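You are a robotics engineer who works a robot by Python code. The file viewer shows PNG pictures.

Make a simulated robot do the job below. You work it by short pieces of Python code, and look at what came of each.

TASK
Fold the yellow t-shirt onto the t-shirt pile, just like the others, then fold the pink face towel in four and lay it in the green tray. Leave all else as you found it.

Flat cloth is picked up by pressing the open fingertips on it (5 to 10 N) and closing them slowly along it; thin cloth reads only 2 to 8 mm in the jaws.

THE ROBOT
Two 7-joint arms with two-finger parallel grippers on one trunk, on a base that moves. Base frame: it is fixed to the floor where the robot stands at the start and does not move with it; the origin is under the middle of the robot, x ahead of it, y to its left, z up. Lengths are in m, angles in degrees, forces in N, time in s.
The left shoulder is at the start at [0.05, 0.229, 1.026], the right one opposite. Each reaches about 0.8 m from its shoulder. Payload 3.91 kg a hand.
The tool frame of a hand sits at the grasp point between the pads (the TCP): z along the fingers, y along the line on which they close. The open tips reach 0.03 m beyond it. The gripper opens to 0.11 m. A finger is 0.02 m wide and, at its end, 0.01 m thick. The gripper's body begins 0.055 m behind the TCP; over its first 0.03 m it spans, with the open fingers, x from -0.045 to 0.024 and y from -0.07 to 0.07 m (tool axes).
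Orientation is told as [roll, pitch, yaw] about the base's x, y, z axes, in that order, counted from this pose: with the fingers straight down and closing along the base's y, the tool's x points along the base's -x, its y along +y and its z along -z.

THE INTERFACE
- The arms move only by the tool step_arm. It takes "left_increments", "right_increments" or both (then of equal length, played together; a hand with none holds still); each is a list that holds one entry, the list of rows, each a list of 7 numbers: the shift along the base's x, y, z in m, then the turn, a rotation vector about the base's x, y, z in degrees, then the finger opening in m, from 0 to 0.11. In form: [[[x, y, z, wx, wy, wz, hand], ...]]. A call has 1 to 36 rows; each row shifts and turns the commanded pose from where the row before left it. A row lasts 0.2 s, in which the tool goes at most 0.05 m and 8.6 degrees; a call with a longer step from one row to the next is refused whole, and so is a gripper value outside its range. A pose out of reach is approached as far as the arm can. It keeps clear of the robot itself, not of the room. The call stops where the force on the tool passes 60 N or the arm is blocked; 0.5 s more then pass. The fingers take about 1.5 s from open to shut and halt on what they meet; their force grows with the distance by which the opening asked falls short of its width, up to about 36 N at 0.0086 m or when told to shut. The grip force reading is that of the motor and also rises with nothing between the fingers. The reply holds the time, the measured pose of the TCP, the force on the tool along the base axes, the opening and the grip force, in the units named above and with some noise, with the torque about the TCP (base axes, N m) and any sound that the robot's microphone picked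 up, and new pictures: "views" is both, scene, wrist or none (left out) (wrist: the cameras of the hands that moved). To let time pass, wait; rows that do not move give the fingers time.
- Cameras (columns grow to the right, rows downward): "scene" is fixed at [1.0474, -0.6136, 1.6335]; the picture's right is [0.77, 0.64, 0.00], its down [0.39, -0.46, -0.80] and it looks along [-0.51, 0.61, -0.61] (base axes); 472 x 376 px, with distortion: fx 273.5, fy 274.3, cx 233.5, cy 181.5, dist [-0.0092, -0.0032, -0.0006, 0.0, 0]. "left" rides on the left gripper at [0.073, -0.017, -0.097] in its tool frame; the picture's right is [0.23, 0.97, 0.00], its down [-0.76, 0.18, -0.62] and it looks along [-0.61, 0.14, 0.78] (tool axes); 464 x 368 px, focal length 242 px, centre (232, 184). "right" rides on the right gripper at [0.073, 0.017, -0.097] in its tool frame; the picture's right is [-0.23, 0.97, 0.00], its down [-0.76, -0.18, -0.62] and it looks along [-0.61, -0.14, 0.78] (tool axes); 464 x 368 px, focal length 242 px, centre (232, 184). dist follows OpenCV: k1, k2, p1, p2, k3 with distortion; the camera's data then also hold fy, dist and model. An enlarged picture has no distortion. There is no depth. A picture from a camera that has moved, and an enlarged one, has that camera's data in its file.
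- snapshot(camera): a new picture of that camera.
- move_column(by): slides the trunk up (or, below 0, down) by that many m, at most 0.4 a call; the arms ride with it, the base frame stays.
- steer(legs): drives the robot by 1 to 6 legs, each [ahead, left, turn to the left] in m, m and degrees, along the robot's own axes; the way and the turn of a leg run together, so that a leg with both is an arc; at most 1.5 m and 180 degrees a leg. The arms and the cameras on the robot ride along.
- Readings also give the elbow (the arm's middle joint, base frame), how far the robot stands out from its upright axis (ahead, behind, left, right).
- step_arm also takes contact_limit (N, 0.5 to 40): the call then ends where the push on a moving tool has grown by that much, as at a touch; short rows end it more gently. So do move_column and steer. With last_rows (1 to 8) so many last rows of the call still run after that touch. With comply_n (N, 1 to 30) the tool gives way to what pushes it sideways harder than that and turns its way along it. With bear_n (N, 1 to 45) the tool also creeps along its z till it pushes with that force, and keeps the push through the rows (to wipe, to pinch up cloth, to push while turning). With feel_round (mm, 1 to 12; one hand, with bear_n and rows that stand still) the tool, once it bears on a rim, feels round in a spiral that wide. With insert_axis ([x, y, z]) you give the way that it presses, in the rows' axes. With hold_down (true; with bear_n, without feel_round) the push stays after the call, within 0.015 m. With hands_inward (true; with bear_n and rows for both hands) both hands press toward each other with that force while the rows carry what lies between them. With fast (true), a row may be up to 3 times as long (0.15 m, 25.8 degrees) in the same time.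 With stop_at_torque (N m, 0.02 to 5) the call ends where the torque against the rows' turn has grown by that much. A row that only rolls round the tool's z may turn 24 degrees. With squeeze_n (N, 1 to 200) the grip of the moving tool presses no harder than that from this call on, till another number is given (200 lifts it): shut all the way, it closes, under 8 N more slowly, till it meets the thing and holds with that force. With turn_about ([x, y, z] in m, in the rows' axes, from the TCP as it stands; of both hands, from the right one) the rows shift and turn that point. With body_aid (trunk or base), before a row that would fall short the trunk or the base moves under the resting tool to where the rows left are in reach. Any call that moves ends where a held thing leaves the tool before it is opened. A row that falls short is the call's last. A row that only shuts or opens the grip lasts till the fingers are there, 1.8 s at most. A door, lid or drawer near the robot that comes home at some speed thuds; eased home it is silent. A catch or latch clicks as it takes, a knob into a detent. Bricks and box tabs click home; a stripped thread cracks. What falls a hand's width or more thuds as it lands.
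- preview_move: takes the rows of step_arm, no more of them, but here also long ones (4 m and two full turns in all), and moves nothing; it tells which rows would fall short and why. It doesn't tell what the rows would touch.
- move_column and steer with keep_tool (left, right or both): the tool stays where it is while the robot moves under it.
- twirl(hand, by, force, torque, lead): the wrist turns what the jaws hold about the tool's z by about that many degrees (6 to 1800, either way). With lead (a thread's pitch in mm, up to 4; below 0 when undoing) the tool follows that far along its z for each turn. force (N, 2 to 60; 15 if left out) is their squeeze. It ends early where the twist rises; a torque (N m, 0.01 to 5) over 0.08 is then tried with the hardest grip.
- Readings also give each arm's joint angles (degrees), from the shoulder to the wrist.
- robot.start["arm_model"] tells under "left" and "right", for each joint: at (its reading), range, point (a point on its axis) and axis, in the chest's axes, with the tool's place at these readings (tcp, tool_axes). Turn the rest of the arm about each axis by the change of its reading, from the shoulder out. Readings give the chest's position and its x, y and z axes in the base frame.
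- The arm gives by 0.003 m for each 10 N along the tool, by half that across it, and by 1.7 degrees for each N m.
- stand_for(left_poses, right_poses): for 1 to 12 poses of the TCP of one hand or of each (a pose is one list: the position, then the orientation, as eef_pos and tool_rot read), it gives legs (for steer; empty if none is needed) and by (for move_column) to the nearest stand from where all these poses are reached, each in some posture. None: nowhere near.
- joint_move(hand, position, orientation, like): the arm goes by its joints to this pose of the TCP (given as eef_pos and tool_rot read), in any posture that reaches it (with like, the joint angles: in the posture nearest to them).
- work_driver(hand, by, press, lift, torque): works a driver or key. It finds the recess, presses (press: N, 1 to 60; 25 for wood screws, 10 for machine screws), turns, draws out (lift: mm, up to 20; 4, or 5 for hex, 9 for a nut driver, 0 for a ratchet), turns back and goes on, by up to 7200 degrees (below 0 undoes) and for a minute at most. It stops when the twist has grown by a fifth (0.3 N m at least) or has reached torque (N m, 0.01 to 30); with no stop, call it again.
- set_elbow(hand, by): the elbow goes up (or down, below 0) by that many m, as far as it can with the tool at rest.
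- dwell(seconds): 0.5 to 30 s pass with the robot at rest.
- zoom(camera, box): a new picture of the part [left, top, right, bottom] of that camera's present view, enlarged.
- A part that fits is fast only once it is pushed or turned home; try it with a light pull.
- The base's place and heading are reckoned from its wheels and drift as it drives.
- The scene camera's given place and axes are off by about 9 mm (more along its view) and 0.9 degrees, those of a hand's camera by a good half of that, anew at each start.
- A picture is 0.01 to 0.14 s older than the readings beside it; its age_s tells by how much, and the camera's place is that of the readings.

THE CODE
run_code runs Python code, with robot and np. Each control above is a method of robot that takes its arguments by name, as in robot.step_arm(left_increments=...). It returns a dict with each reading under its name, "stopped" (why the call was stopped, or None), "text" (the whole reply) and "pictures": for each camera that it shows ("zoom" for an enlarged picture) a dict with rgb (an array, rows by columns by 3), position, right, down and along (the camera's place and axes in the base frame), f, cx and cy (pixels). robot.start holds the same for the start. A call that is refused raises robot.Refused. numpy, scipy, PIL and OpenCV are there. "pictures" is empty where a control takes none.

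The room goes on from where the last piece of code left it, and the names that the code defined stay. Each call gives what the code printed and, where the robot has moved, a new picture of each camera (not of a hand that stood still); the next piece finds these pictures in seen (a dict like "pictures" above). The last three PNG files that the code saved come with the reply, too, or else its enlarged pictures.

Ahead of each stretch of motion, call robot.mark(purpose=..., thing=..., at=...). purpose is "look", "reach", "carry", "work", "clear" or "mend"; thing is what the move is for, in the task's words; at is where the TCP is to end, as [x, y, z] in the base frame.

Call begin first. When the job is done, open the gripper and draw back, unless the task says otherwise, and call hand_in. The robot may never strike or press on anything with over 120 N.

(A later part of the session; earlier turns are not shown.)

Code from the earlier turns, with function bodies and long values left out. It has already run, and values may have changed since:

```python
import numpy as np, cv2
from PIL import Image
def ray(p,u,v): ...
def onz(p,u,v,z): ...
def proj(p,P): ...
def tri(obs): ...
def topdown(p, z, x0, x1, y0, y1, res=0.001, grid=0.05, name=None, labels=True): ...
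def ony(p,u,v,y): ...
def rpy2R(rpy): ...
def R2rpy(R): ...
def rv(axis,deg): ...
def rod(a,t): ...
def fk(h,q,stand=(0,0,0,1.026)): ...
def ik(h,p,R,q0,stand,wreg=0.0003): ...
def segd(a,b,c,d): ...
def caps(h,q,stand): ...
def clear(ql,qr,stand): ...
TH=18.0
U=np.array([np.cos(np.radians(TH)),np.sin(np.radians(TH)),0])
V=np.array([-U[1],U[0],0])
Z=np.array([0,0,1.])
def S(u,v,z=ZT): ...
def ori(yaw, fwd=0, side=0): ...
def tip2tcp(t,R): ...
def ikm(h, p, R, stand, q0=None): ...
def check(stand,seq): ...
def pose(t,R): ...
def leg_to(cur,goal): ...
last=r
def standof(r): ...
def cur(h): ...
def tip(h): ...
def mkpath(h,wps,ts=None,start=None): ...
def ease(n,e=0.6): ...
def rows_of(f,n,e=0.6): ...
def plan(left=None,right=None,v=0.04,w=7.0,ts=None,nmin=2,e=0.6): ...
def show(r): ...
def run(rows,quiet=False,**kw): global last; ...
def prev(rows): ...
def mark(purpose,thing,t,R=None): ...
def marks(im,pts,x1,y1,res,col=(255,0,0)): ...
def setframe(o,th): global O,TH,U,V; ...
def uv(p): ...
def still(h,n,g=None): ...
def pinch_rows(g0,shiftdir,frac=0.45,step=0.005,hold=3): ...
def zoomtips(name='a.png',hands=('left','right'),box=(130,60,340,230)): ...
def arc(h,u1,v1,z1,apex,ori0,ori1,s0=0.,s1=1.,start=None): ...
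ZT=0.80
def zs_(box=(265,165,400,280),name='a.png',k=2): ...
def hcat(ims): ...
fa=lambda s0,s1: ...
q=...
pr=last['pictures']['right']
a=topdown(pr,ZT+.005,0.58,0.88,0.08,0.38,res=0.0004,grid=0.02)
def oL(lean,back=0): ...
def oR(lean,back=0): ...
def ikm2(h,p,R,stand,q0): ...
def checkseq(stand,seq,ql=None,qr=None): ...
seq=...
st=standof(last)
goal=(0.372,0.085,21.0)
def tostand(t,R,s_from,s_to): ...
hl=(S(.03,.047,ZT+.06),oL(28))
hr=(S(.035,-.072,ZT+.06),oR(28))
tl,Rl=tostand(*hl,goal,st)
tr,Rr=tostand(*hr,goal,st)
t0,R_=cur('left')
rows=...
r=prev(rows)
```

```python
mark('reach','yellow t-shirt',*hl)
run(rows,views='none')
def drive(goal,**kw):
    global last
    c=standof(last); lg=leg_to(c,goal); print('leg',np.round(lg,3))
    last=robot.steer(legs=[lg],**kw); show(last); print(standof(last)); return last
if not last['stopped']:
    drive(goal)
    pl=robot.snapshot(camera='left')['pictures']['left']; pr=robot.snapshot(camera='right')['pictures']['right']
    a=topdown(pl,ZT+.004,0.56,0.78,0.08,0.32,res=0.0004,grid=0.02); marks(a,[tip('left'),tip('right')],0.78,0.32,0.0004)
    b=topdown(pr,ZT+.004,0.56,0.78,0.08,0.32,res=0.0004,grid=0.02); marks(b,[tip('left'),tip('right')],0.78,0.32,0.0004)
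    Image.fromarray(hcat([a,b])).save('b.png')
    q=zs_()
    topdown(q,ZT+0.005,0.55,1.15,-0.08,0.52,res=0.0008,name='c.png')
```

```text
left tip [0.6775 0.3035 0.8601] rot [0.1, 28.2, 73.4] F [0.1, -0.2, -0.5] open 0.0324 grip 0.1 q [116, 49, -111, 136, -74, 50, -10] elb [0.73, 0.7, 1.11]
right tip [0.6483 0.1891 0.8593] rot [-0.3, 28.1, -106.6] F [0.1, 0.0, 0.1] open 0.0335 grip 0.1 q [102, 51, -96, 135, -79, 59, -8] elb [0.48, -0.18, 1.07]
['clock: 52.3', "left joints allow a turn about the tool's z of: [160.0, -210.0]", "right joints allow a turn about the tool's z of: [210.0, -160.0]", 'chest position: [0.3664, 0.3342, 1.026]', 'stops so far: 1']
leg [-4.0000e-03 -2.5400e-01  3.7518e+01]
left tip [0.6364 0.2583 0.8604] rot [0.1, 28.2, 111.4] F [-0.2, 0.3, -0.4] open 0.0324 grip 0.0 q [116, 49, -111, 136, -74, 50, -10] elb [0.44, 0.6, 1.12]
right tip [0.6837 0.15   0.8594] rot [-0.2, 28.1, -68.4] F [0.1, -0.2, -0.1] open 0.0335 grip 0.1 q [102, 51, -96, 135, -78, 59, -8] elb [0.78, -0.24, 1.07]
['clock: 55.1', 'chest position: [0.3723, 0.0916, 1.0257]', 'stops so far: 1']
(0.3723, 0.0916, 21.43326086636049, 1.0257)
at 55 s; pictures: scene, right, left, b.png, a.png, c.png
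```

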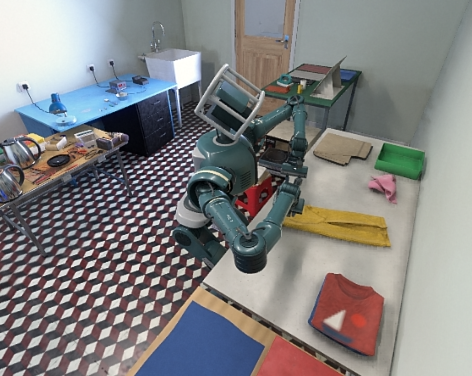

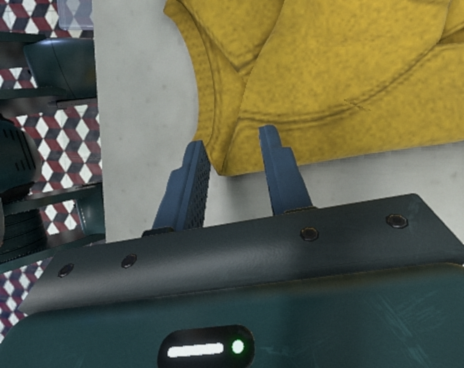

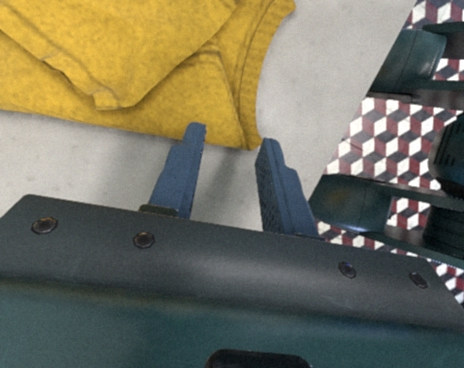

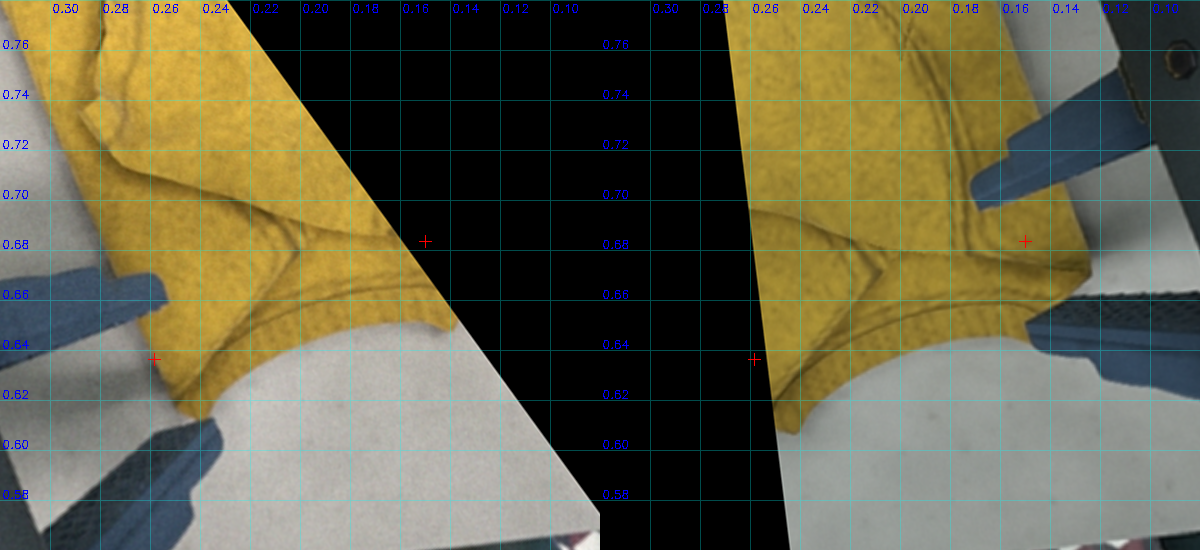

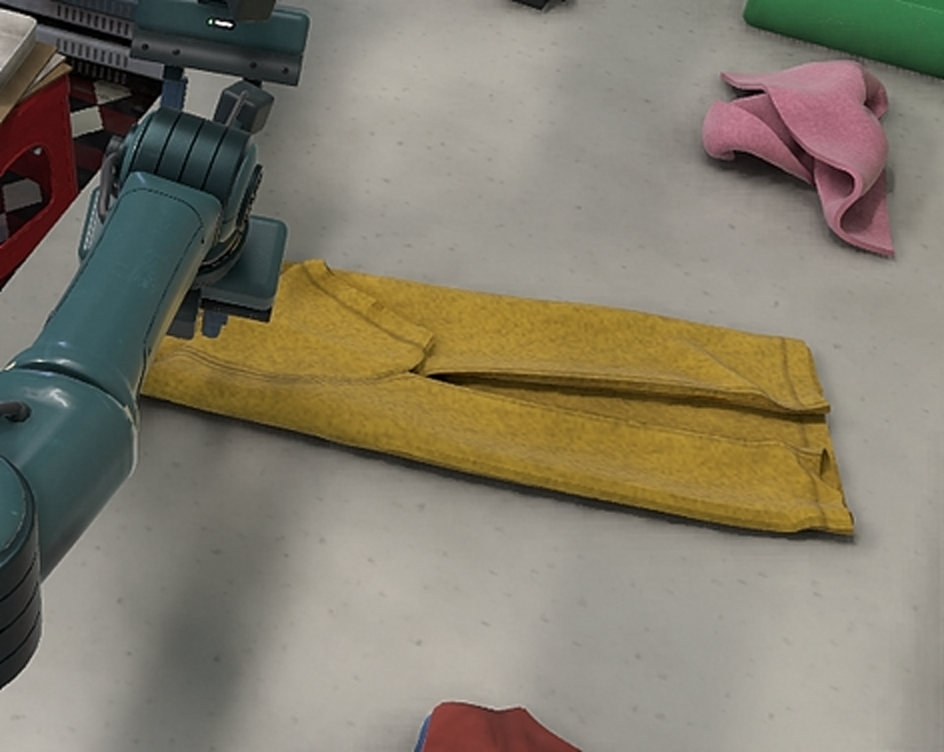

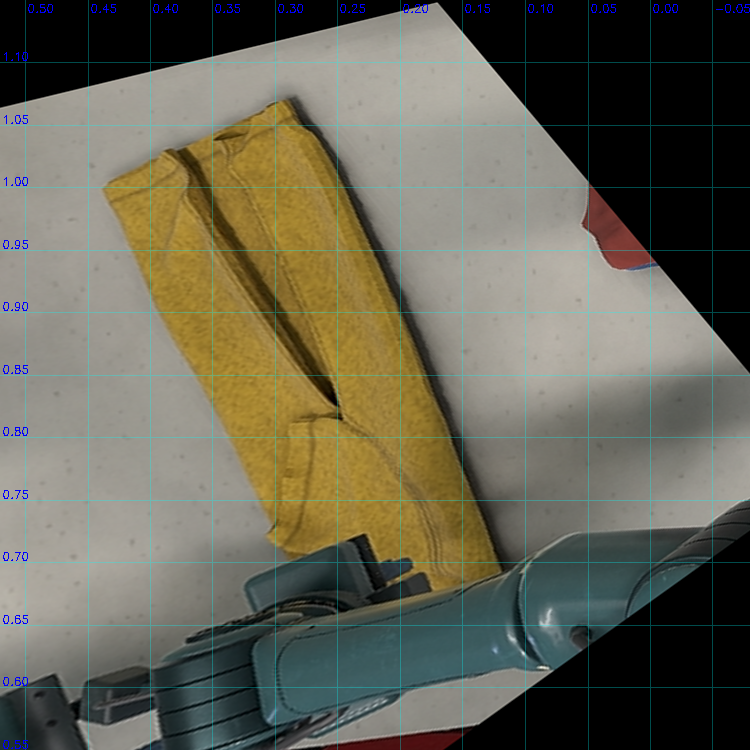

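```python
setframe((0.630,0.190),22.0)
pL=np.array([0.641,0.2445,ZT+.0095]); pR=np.array([0.6775,0.1425,ZT+.0105])
rows=plan(left=[(pL,oL(29),0.034)],right=[(pR,oR(29),0.034)],v=0.014)
r=prev(rows)
if 'every row' in r['text']:
    mark('reach','yellow t-shirt',pL,oL(29))
    run(rows,contact_limit=6,views='none')
    run({'left':still('left',4),'right':still('right',4)},bear_n=7,views='wrist')
    zoomtips('b.png',box=(100,20,370,230))
```

```text
rows 5 preview: every row is in reach
left tip [0.6406 0.2446 0.8096] rot [-0.1, 28.9, 111.6] F [-0.4, 0.3, 0.1] open 0.0324 grip 0.1 q [109, 45, -116, 136, -87, 43, -4] elb [0.47, 0.6, 1.1]
right tip [0.6773 0.1423 0.811 ] rot [0.2, 28.9, -68.2] F [0.0, 0.2, 1.6] open 0.0335 grip 0.3 q [95, 53, -101, 137, -89, 55, -8] elb [0.78, -0.25, 1.04]
['clock: 57.7', "left joints allow a turn about the tool's z of: [170.0, -200.0]", "right joints allow a turn about the tool's z of: [180.0, -160.0]", 'chest position: [0.3723, 0.0913, 1.0258]', 'stops so far: 1']
left tip [0.6419 0.242  0.8067] rot [-0.4, 29.0, 111.5] F [-0.9, 1.3, 5.0] open 0.0324 grip 0.0 q [109, 44, -116, 135, -88, 43, -2] elb [0.47, 0.59, 1.09]
right tip [0.6766 0.1434 0.81  ] rot [0.5, 28.9, -68.1] F [0.5, -0.9, 5.1] open 0.0335 grip 0.5 q [95, 53, -101, 137, -90, 54, -7] elb [0.78, -0.25, 1.04]
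['clock: 58.8', "left joints allow a turn about the tool's z of: [170.0, -190.0]", "right joints allow a turn about the tool's z of: [180.0, -160.0]", 'chest position: [0.372, 0.0911, 1.0258]', 'stops so far: 1']
at 59 s; pictures: scene, right, left, b.png
```

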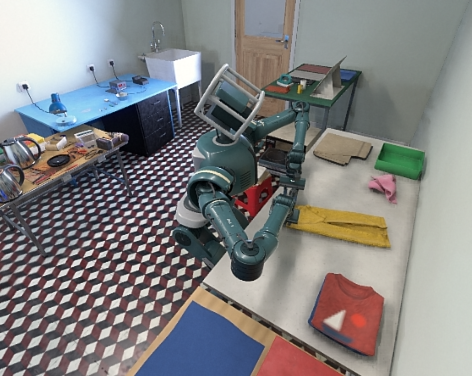

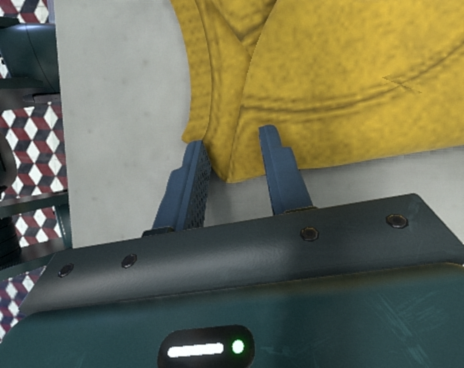

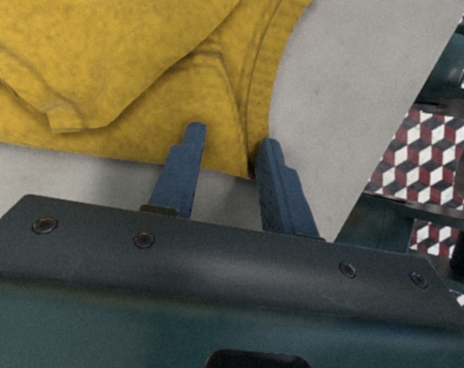

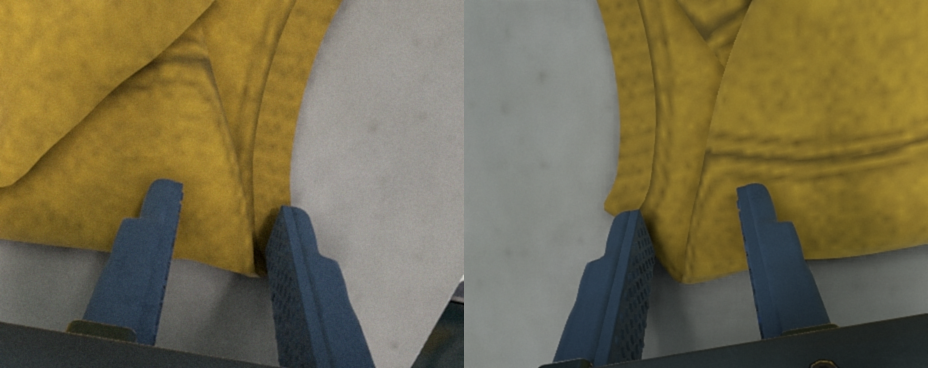

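```python
mark('work','yellow t-shirt',tip('left'),oL(29))
run({'left':pinch_rows(0.034,U,frac=0.15),'right':pinch_rows(0.034,U,frac=0.15)},bear_n=8,views='wrist')
zoomtips('b.png',box=(100,20,370,230))
print(uv(tip('left')),uv(tip('right')))
```

```text
left tip [0.6469 0.2423 0.8068] rot [-0.4, 29.4, 111.6] F [-0.9, 0.9, 8.3] open 0.0065 grip 6.0 q [108, 44, -116, 134, -88, 42, -3] elb [0.47, 0.59, 1.09]
right tip [0.6812 0.147  0.8099] rot [0.1, 29.2, -68.1] F [0.6, -0.8, 9.4] open 0.0022 grip 35.9 q [94, 52, -100, 136, -89, 54, -9] elb [0.78, -0.25, 1.04]
['clock: 67.2', "left joints allow a turn about the tool's z of: [170.0, -200.0]", "right joints allow a turn about the tool's z of: [180.0, -160.0]", 'chest position: [0.3714, 0.0911, 1.026]', 'stops so far: 1']
[0.0353 0.0421] [ 0.0314 -0.059 ]
at 67 s; pictures: scene, right, left, b.png
```

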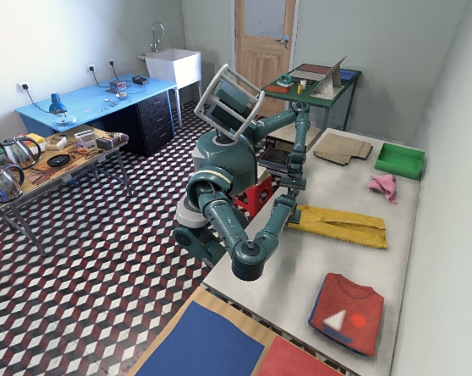

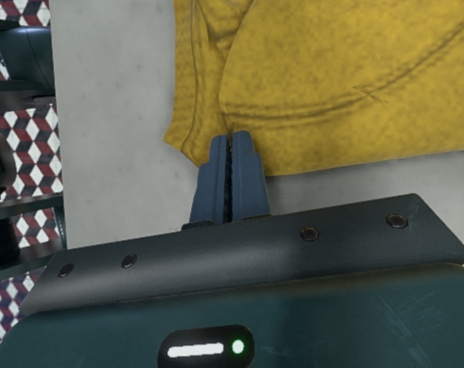

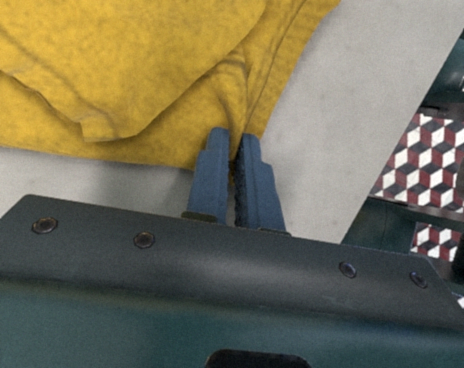

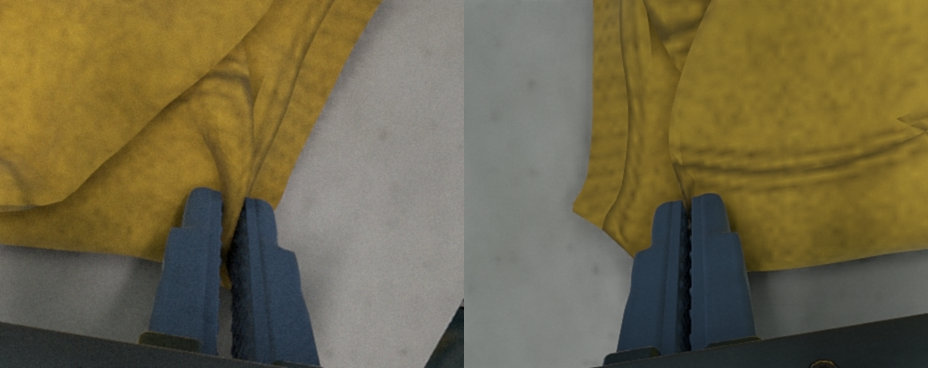

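```python
print(last['text'])
run({'left':still('left',3,0.0),'right':still('right',3,0.0)},views='none')
zoomtips('b.png',box=(180,90,290,185))
q=zs_((262,175,332,235),'a.png')
```

```text
clock: 67.2
left_eef_pos: [0.6413, 0.2559, 0.8329]
left_tool_rot: [-0.4, 29.4, 111.6]
left_ft_force: [-0.9, 0.9, 8.3]
left_mean force: [-0.99, -0.25, 8.49]
left_wrist_torque: [-0.06, -0.1, 0.02]
left_opening: 0.0065
left_grasp_force: 6.0
left_joint angles: [108.3, 44.1, -115.7, 134.3, -87.9, 42.5, -3.3]
left_elbow: [0.4711, 0.594, 1.0909]
right_eef_pos: [0.6866, 0.1334, 0.8361]
right_tool_rot: [0.1, 29.2, -68.1]
right_ft_force: [0.6, -0.8, 9.4]
right_mean force: [0.48, -0.39, 9.15]
right_wrist_torque: [0.07, -0.06, 0.0]
right_opening: 0.0022
right_grasp_force: 35.9
right_joint angles: [94.3, 52.2, -100.4, 135.7, -89.0, 54.3, -8.6]
right_elbow: [0.778, -0.2459, 1.0378]
left joints allow a turn about the tool's z of: [170.0, -200.0]
right joints allow a turn about the tool's z of: [180.0, -160.0]
trunk travel left (down, up): [-0.246, 0.257]
robot x, y, heading: [0.3739, 0.0896, 21.5]
stands out: [0.36, 0.3, 0.5, 0.53]
chest position: [0.3714, 0.0911, 1.026]
chest axes: [[0.9308, 0.3654, 0.001], [-0.3654, 0.9308, -0.0001], [-0.0009, -0.0003, 1.0]]
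stops so far: 1
left tip [0.6469 0.2423 0.8067] rot [-0.4, 29.3, 111.6] F [-1.1, 0.8, 8.5] open 0.0065 grip 5.6 q [108, 44, -116, 134, -88, 42, -3] elb [0.47, 0.59, 1.09]
right tip [0.6813 0.147  0.8099] rot [0.1, 29.2, -68.1] F [0.5, -0.5, 9.2] open 0.0022 grip 35.7 q [94, 52, -100, 136, -89, 54, -9] elb [0.78, -0.25, 1.04]
['clock: 67.9', "left joints allow a turn about the tool's z of: [170.0, -200.0]", "right joints allow a turn about the tool's z of: [180.0, -160.0]", 'chest position: [0.3714, 0.0911, 1.026]', 'stops so far: 1']
at 68 s; pictures: scene, b.png, a.png
```

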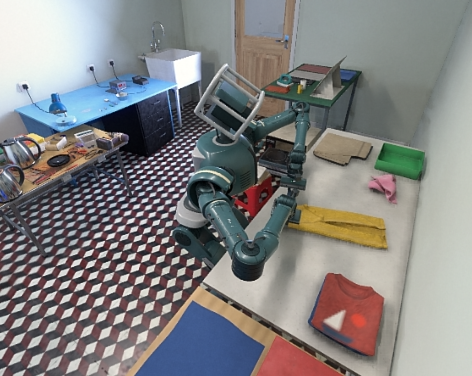

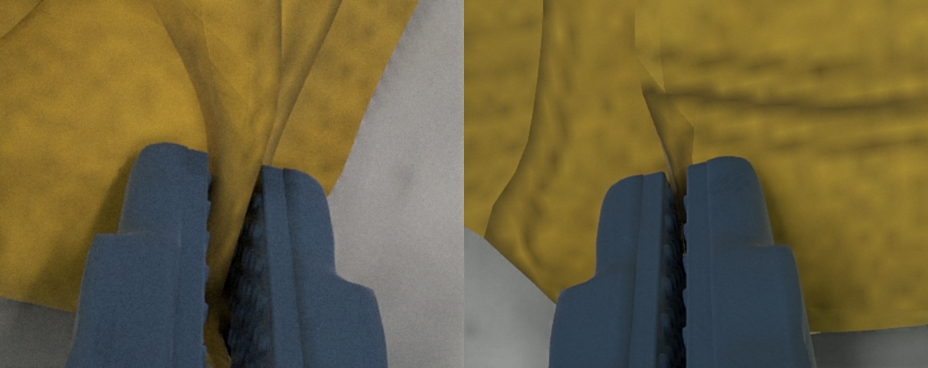

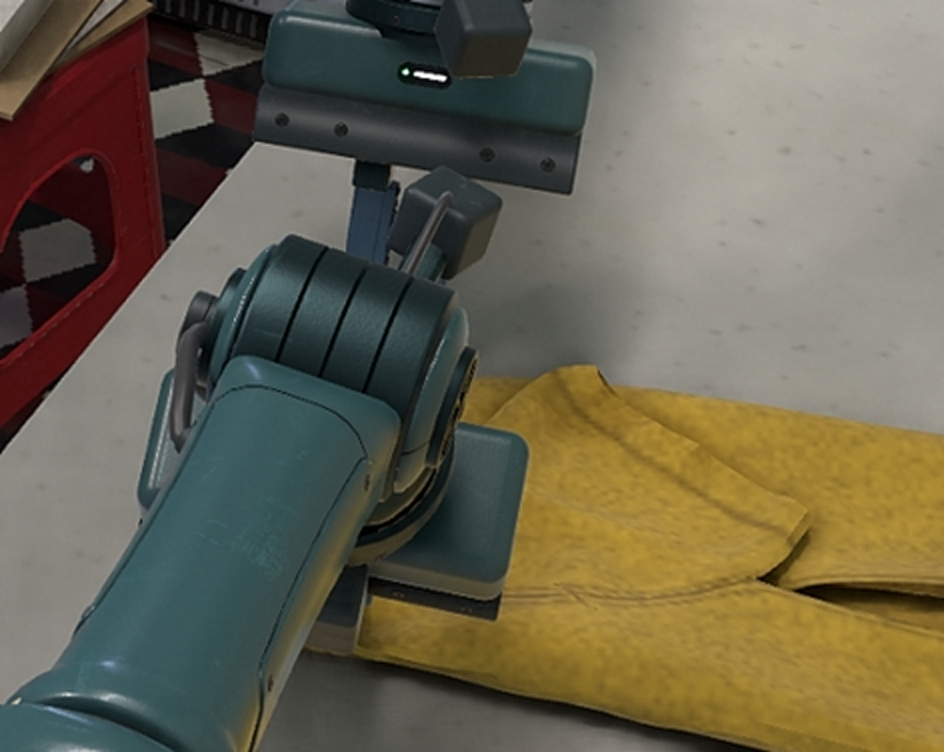

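```python
t0=tip('right')
mark('mend','yellow t-shirt',t0-0.008*U,oR(29,-6))
rows=plan(right=[(t0+[0,0,0.003],oR(29),0.014),(t0-0.009*U-0.003*V+[0,0,0.007],oR(29,-6),0.042),(t0-0.009*U-0.002*V+[0,0,0.001],oR(29,-6),0.042)],ts=np.array([0,.25,.7,1]),v=0.006,nmin=7,e=0.1)
run(rows,views='none')
run({'right':still('right',4)},bear_n=8,views='wrist')
zoomtips('b.png',box=(100,20,370,230))
```

```text
left tip [0.647  0.2423 0.8067] rot [-0.4, 29.3, 111.6] F [-1.1, 0.5, 8.2] open 0.0065 grip 5.5 q [108, 44, -116, 134, -88, 43, -3] elb [0.47, 0.59, 1.09]
right tip [0.6734 0.1418 0.809 ] rot [6.8, 28.8, -64.4] F [-0.7, -0.6, 4.3] open 0.0418 grip 0.0 q [94, 54, -101, 141, -99, 54, -3] elb [0.78, -0.25, 1.04]
['clock: 69.6', "right joints allow a turn about the tool's z of: [170.0, -170.0]", 'chest position: [0.3716, 0.0911, 1.026]', 'stops so far: 1']
left tip [0.647  0.2423 0.8067] rot [-0.4, 29.3, 111.6] F [-1.1, 1.1, 8.6] open 0.0065 grip 5.5 q [108, 44, -116, 134, -88, 43, -3] elb [0.47, 0.59, 1.09]
right tip [0.6734 0.1418 0.8089] rot [6.7, 28.9, -64.5] F [0.5, -1.4, 7.6] open 0.0418 grip 0.1 q [94, 54, -101, 141, -99, 54, -3] elb [0.78, -0.25, 1.04]
['clock: 70.6', "right joints allow a turn about the tool's z of: [170.0, -170.0]", 'chest position: [0.3715, 0.091, 1.026]', 'stops so far: 1']
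at 71 s; pictures: scene, right, b.png
```

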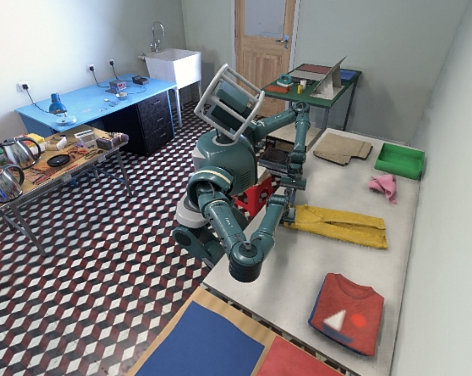

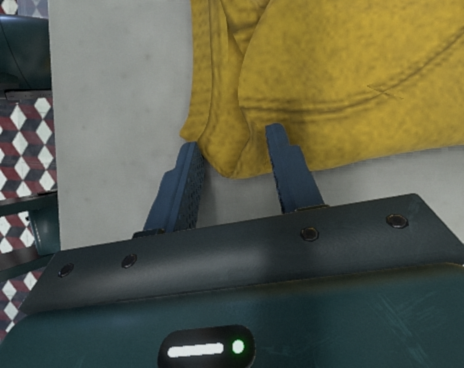

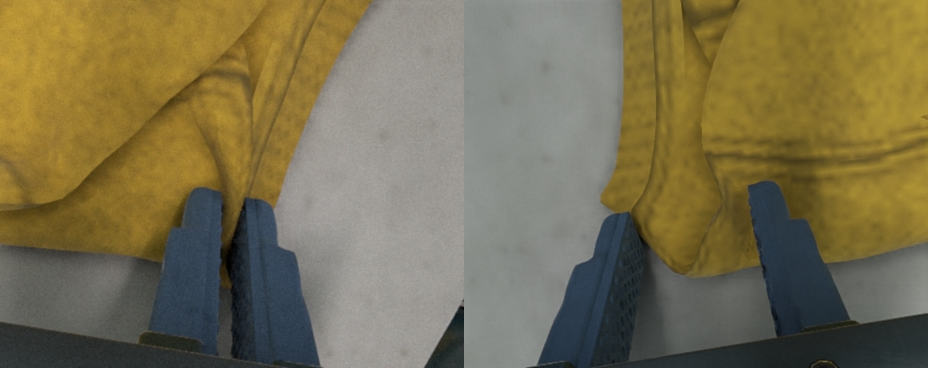

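```python
run({'right':pinch_rows(0.042,U,frac=0.35,step=0.007)},bear_n=8,views='wrist')
zoomtips('b.png',box=(130,50,340,220))
print(uv(tip('left')),uv(tip('right')))
```

```text
left tip [0.6469 0.2423 0.8067] rot [-0.4, 29.3, 111.6] F [-1.1, 0.4, 8.4] open 0.0065 grip 5.9 q [108, 44, -116, 134, -88, 42, -3] elb [0.47, 0.59, 1.09]
right tip [0.6865 0.1486 0.8092] rot [7.1, 29.1, -64.4] F [-1.8, -1.4, 9.0] open 0.0079 grip 6.3 q [94, 53, -100, 139, -98, 54, -5] elb [0.78, -0.25, 1.04]
['clock: 72.6', "right joints allow a turn about the tool's z of: [180.0, -170.0]", 'chest position: [0.3713, 0.091, 1.026]', 'stops so far: 1']
[0.0353 0.0422] [ 0.0369 -0.0596]
at 73 s; pictures: scene, right, b.png
```

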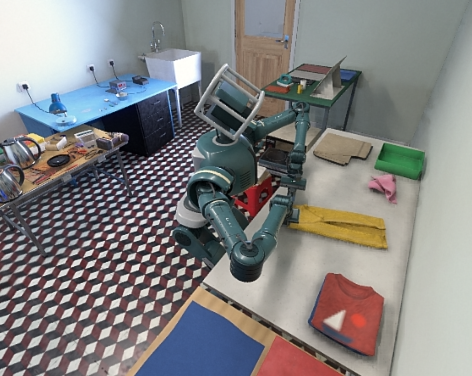

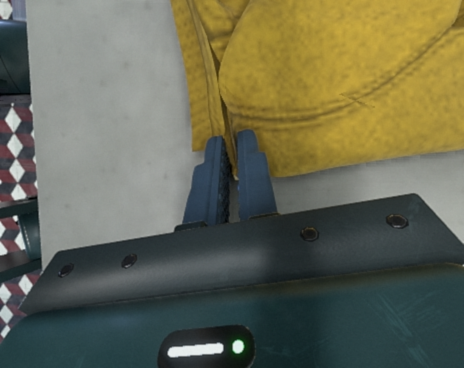

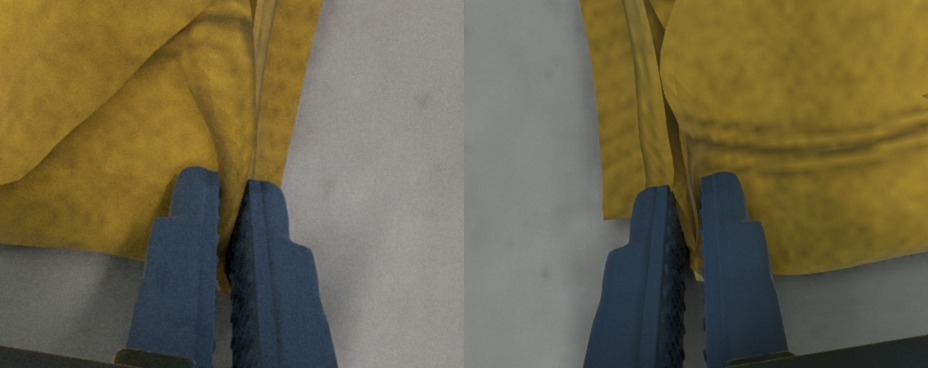

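```python
ul,vl=uv(tip('left')); ur,vr=uv(tip('right'))
rows=plan(left=[(S(.04,vl+.001,ZT+.06),oL(29,0),0),(S(.075,vl+.003,ZT+.195),oL(29,5),0)],right=[(S(.041,vr-.001,ZT+.062),oR(29,-3),0),(S(.076,vr-.003,ZT+.195),oR(29,5),0)],ts=np.array([0,.35,1]),v=0.02,e=0.6)
r=prev(rows)
mark('work','yellow t-shirt',S(.075,vl+.003,ZT+.195),oL(29,5))
run(rows,views='both')
q=zs_((255,150,400,270))
topdown(q,ZT+0.005,0.55,1.15,-0.08,0.52,res=0.0008,name='c.png')
```

```text
rows 14 preview: every row is in reach
left tip [0.6827 0.2598 0.9908] rot [5.9, 28.8, 115.0] F [0.2, -0.9, -0.5] open 0.0061 grip 3.8 q [121, 43, -96, 115, -49, 69, -18] elb [0.45, 0.58, 1.15]
right tip [0.7241 0.1601 0.9914] rot [-6.1, 28.3, -70.7] F [-0.6, 0.6, -0.2] open 0.0043 grip 36.1 q [110, 46, -83, 114, -54, 78, -18] elb [0.78, -0.22, 1.11]
['clock: 75.9', "left joints allow a turn about the tool's z of: [170.0, -230.0]", "right joints allow a turn about the tool's z of: [230.0, -160.0]", 'chest position: [0.3722, 0.0912, 1.0251]', 'stops so far: 1']
at 76 s; pictures: scene, right, left, a.png, c.png
```

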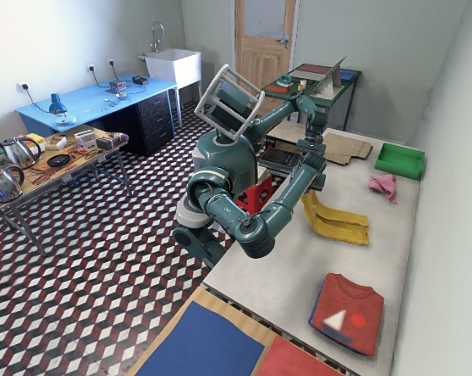

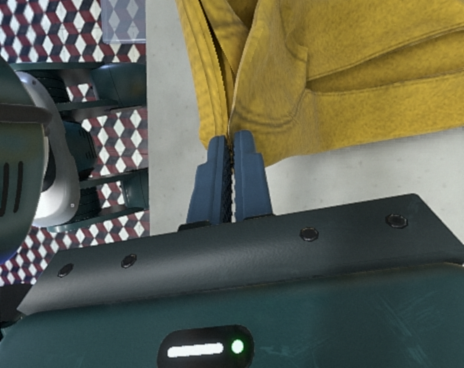

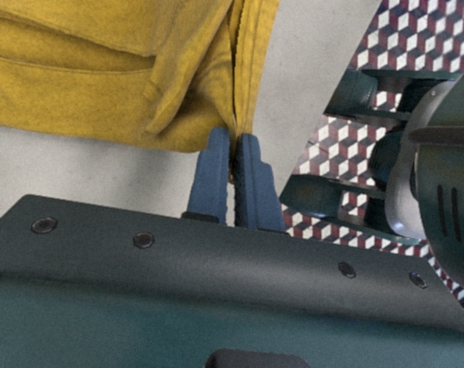

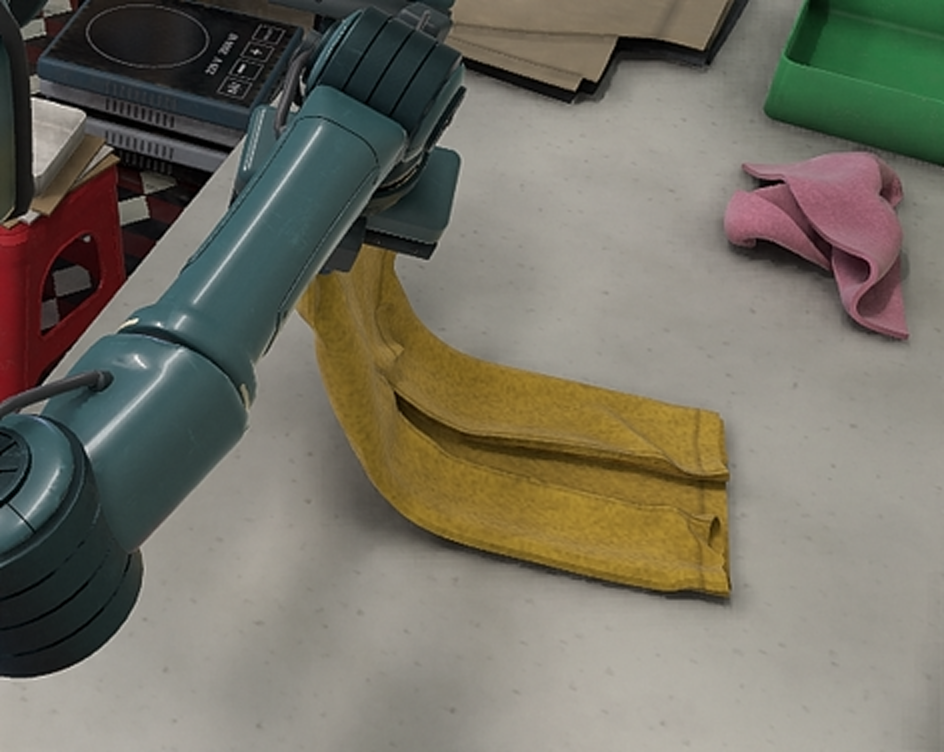

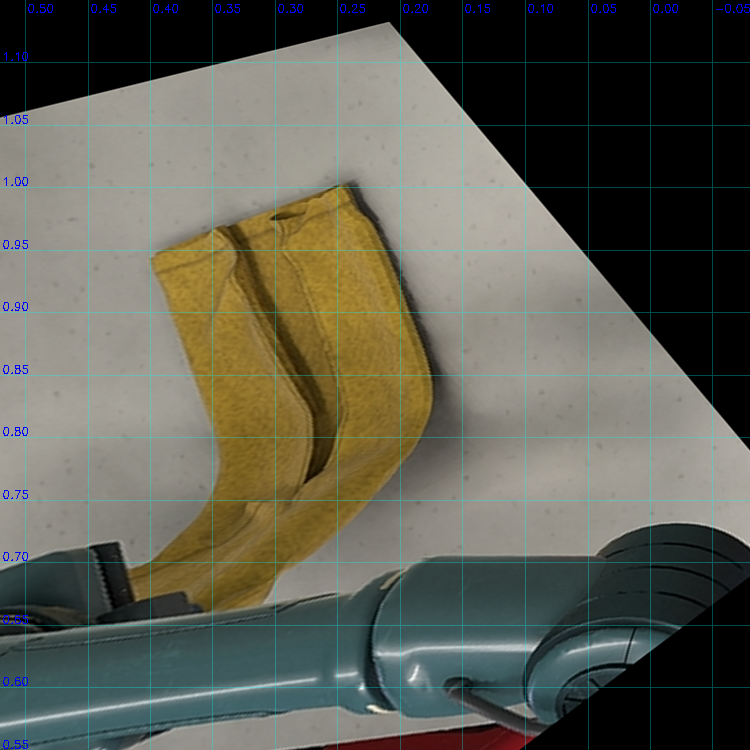

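```python
vm=-0.015; hw=0.054
def both(u,z,back,lean=29,g=0,vm_=None,hw_=None):
    m=vm if vm_ is None else vm_; w_=hw if hw_ is None else hw_
    return (S(u,m+w_,z),oL(lean,back),g),(S(u,m-w_,z),oR(lean,back),g)
W=[both(.125,ZT+.168,8,vm_=-.011),both(.21,ZT+.108,14),both(.28,ZT+.05,18)]
rows=plan(left=[w[0] for w in W],right=[w[1] for w in W],v=0.022,e=0.5)
r=prev(rows)
if 'every row' in r['text']:
    mark('work','yellow t-shirt',S(.305,vm+hw,ZT+.03),oL(29,18))
    run(rows,views='both')
    q=zs_((275,165,400,270))
    pl=last['pictures']['left'];pr=last['pictures']['right']
    a=topdown(pl,ZT+.006,0.7,1.06,0.12,0.44,res=0.0006,grid=0.02); marks(a,[tip('left'),tip('right')],1.06,0.44,0.0006)
    b=topdown(pr,ZT+.006,0.7,1.06,0.12,0.44,res=0.0006,grid=0.02); marks(b,[tip('left'),tip('right')],1.06,0.44,0.0006)
    Image.fromarray(hcat([a,b])).save('b.png')
```

```text
rows 15 preview: every row is in reach
left tip [0.8748 0.3313 0.85  ] rot [20.1, 27.1, 121.4] F [0.4, -0.4, -0.2] open 0.0061 grip 4.0 q [95, 16, -101, 50, -47, 84, -54] elb [0.59, 0.49, 1.05]
right tip [0.9152 0.2306 0.8499] rot [-20.0, 27.5, -77.6] F [-0.3, 0.7, 0.3] open 0.0043 grip 36.4 q [91, 20, -90, 51, -56, 89, -55] elb [0.81, -0.07, 1.03]
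['clock: 79.8', "left joints allow a turn about the tool's z of: [120.0, -240.0]", "right joints allow a turn about the tool's z of: [240.0, -120.0]", 'chest position: [0.3721, 0.0911, 1.026]', 'stops so far: 1']
at 80 s; pictures: scene, right, left, a.png, b.png
```

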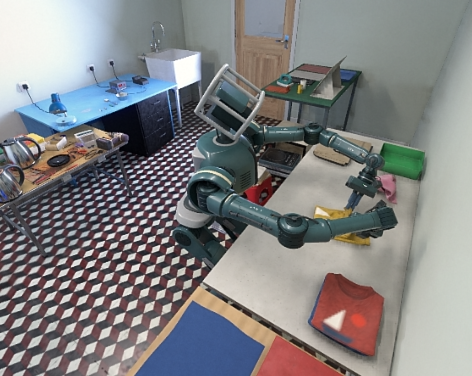

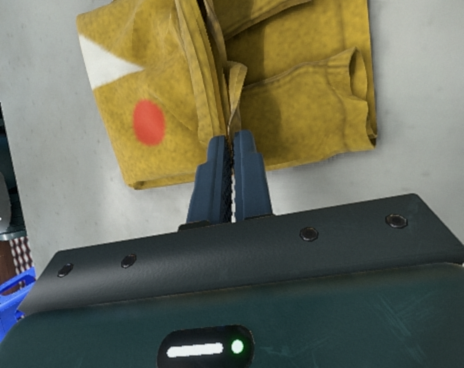

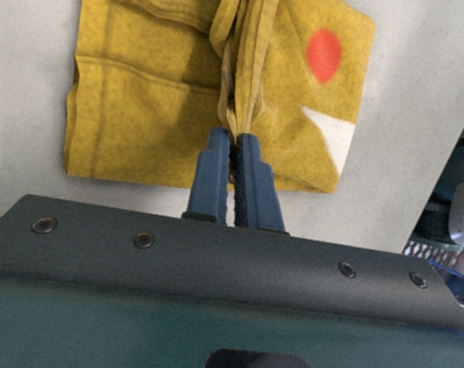

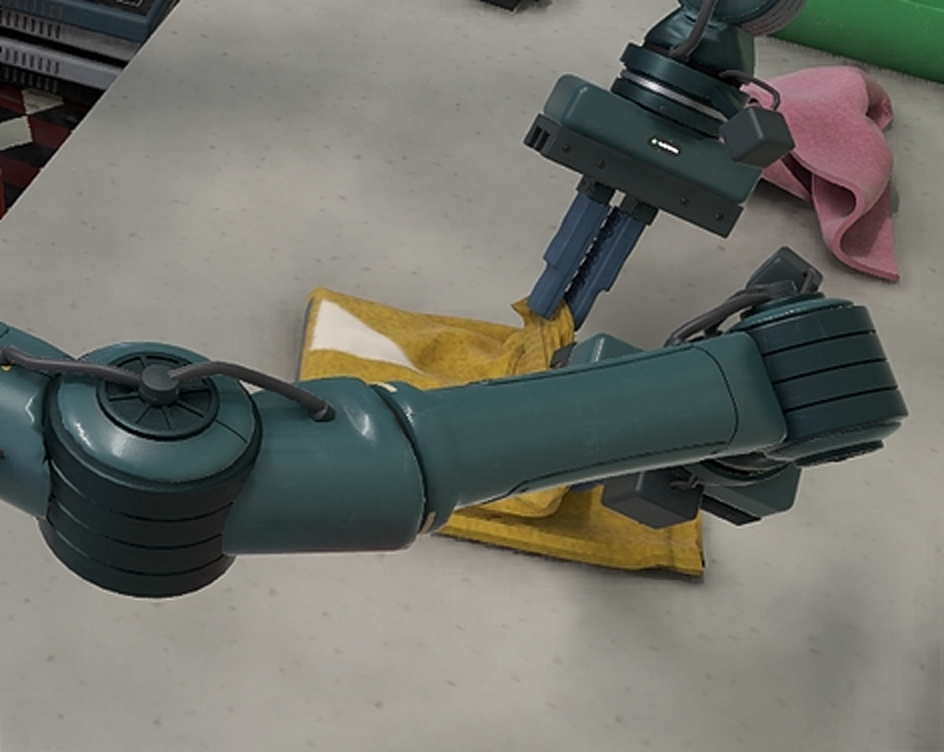

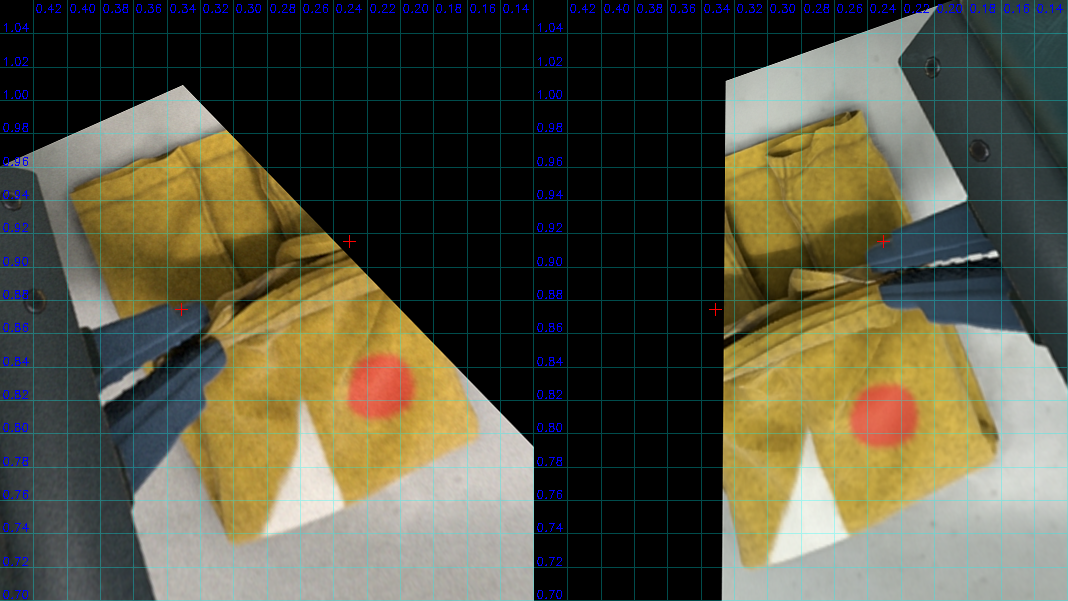

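```python
Wl=(S(.322,vm+hw+.002,ZT+.029),oL(29,10),0); Wr=(S(.316,vm-hw+.002,ZT+.029),oR(29,10),0)
rows=plan(left=[Wl],right=[Wr],v=0.012,e=0.5)
r=prev(rows)
def twin(z,x0,x1,y0,y1,res=0.0006,name='b.png',snap=False):
    if snap: pl=robot.snapshot(camera='left')['pictures']['left']; pr=robot.snapshot(camera='right')['pictures']['right']
    else: pl=last['pictures']['left'];pr=last['pictures']['right']
    a=topdown(pl,z,x0,x1,y0,y1,res=res,grid=0.02); marks(a,[tip('left'),tip('right')],x1,y1,res)
    b=topdown(pr,z,x0,x1,y0,y1,res=res,grid=0.02); marks(b,[tip('left'),tip('right')],x1,y1,res)
    Image.fromarray(hcat([a,b])).save(name); return pl,pr
if 'every row' in r['text']:
    run(rows,views='both')
    q=zs_((275,165,400,270))
    twin(ZT+.012,0.7,1.06,0.12,0.44)
```

```text
rows 5 preview: every row is in reach
left tip [0.914  0.3489 0.8292] rot [11.7, 28.6, 117.7] F [-0.3, -0.6, -0.1] open 0.0061 grip 4.2 q [93, 12, -100, 40, -50, 81, -62] elb [0.61, 0.47, 1.04]
right tip [0.9486 0.2462 0.8292] rot [-12.1, 28.5, -73.8] F [-0.8, 0.7, 0.8] open 0.0043 grip 36.1 q [89, 16, -90, 43, -60, 85, -62] elb [0.81, -0.05, 1.02]
['clock: 83.5', "left joints allow a turn about the tool's z of: [110.0, -250.0]", "right joints allow a turn about the tool's z of: [240.0, -110.0]", 'chest position: [0.372, 0.091, 1.026]', 'stops so far: 1']
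at 84 s; pictures: scene, right, left, a.png, b.png
```

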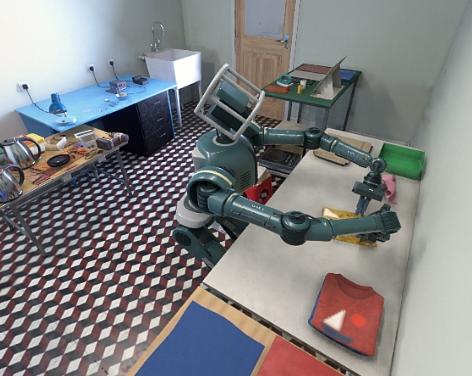

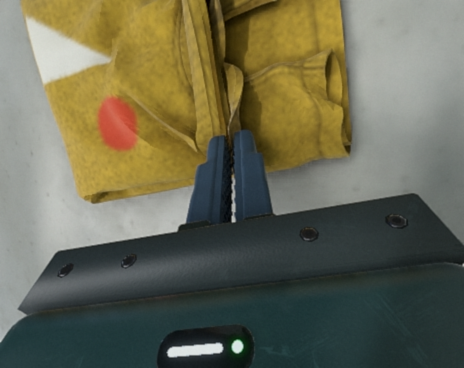

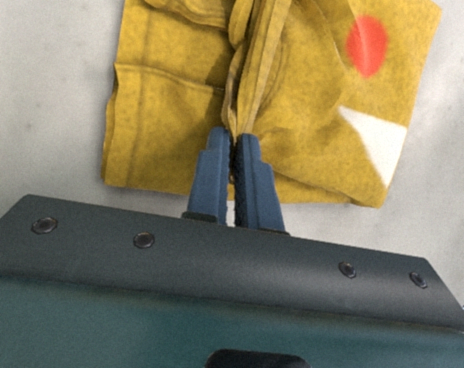

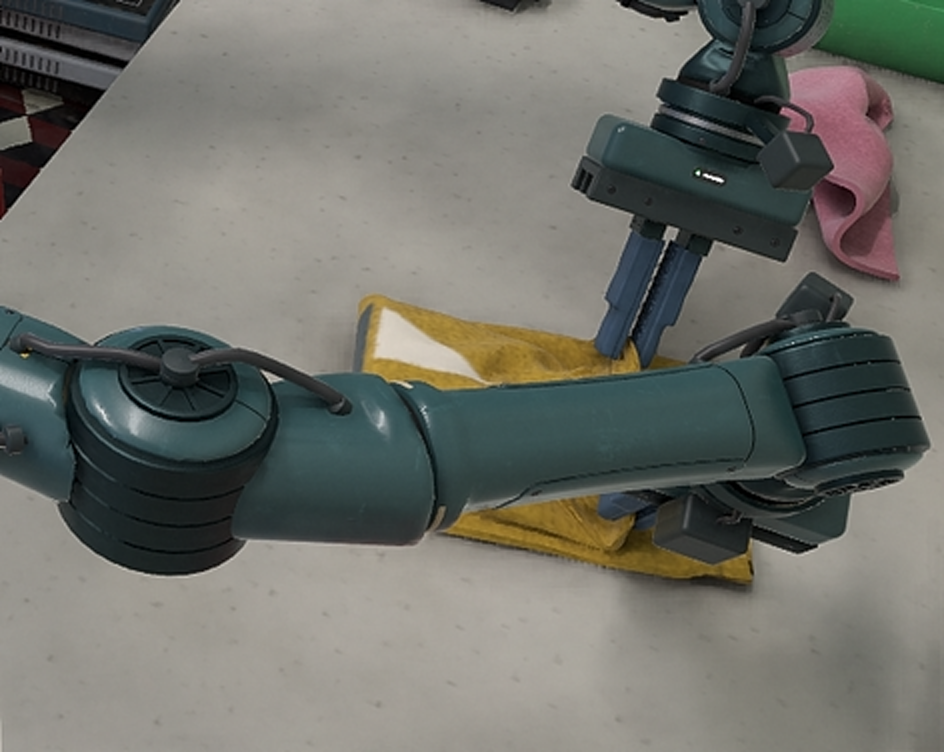

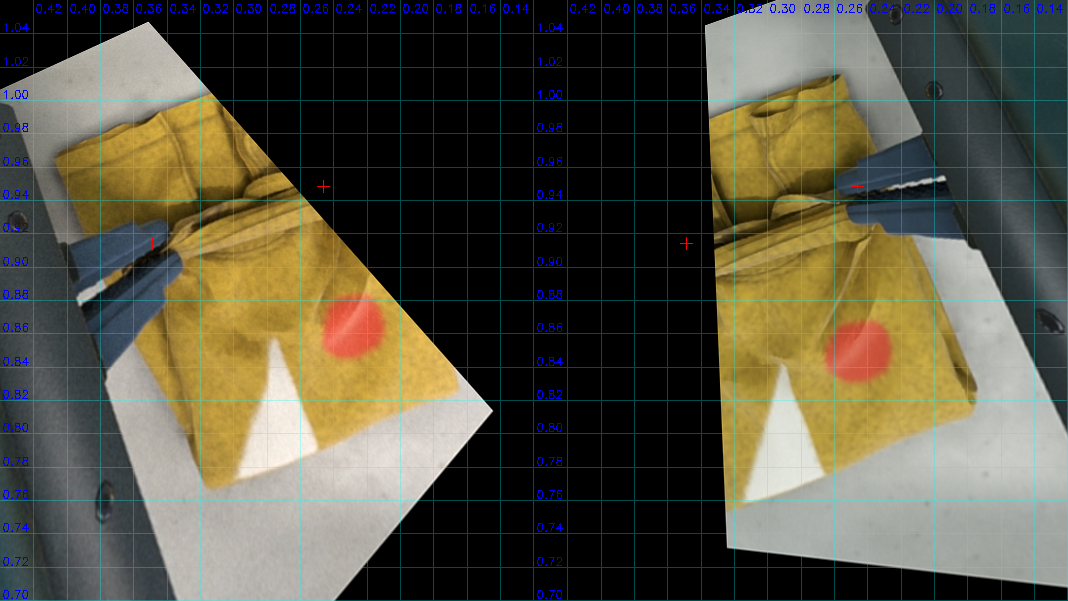

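```python
W=[both(.20,ZT+.135,8),both(.078,ZT+.215,3,hw_=.056)]
rows=plan(left=[w[0] for w in W],right=[w[1] for w in W],v=0.03,e=0.6)
r=prev(rows)
if 'every row' in r['text']:
    mark('mend','yellow t-shirt',W[-1][0][0],oL(29,3))
    run(rows,views='both')
    q=zs_((255,150,400,270))
    topdown(q,ZT+0.005,0.55,1.15,-0.08,0.52,res=0.0008,name='c.png')
```

```text
rows 14 preview: every row is in reach
left tip [0.686  0.2576 1.015 ] rot [3.4, 29.0, 113.8] F [0.2, -0.9, -0.5] open 0.0058 grip 3.8 q [125, 42, -96, 113, -47, 70, -19] elb [0.45, 0.58, 1.16]
right tip [0.7283 0.1538 1.0146] rot [-3.1, 28.9, -69.9] F [-0.7, 1.2, 0.0] open 0.0043 grip 35.3 q [114, 47, -82, 114, -53, 79, -18] elb [0.77, -0.23, 1.12]
['clock: 87.0', "left joints allow a turn about the tool's z of: [170.0, -230.0]", "right joints allow a turn about the tool's z of: [230.0, -160.0]", 'chest position: [0.3721, 0.0911, 1.0255]', 'stops so far: 1']
at 87 s; pictures: scene, right, left, a.png, c.png
```

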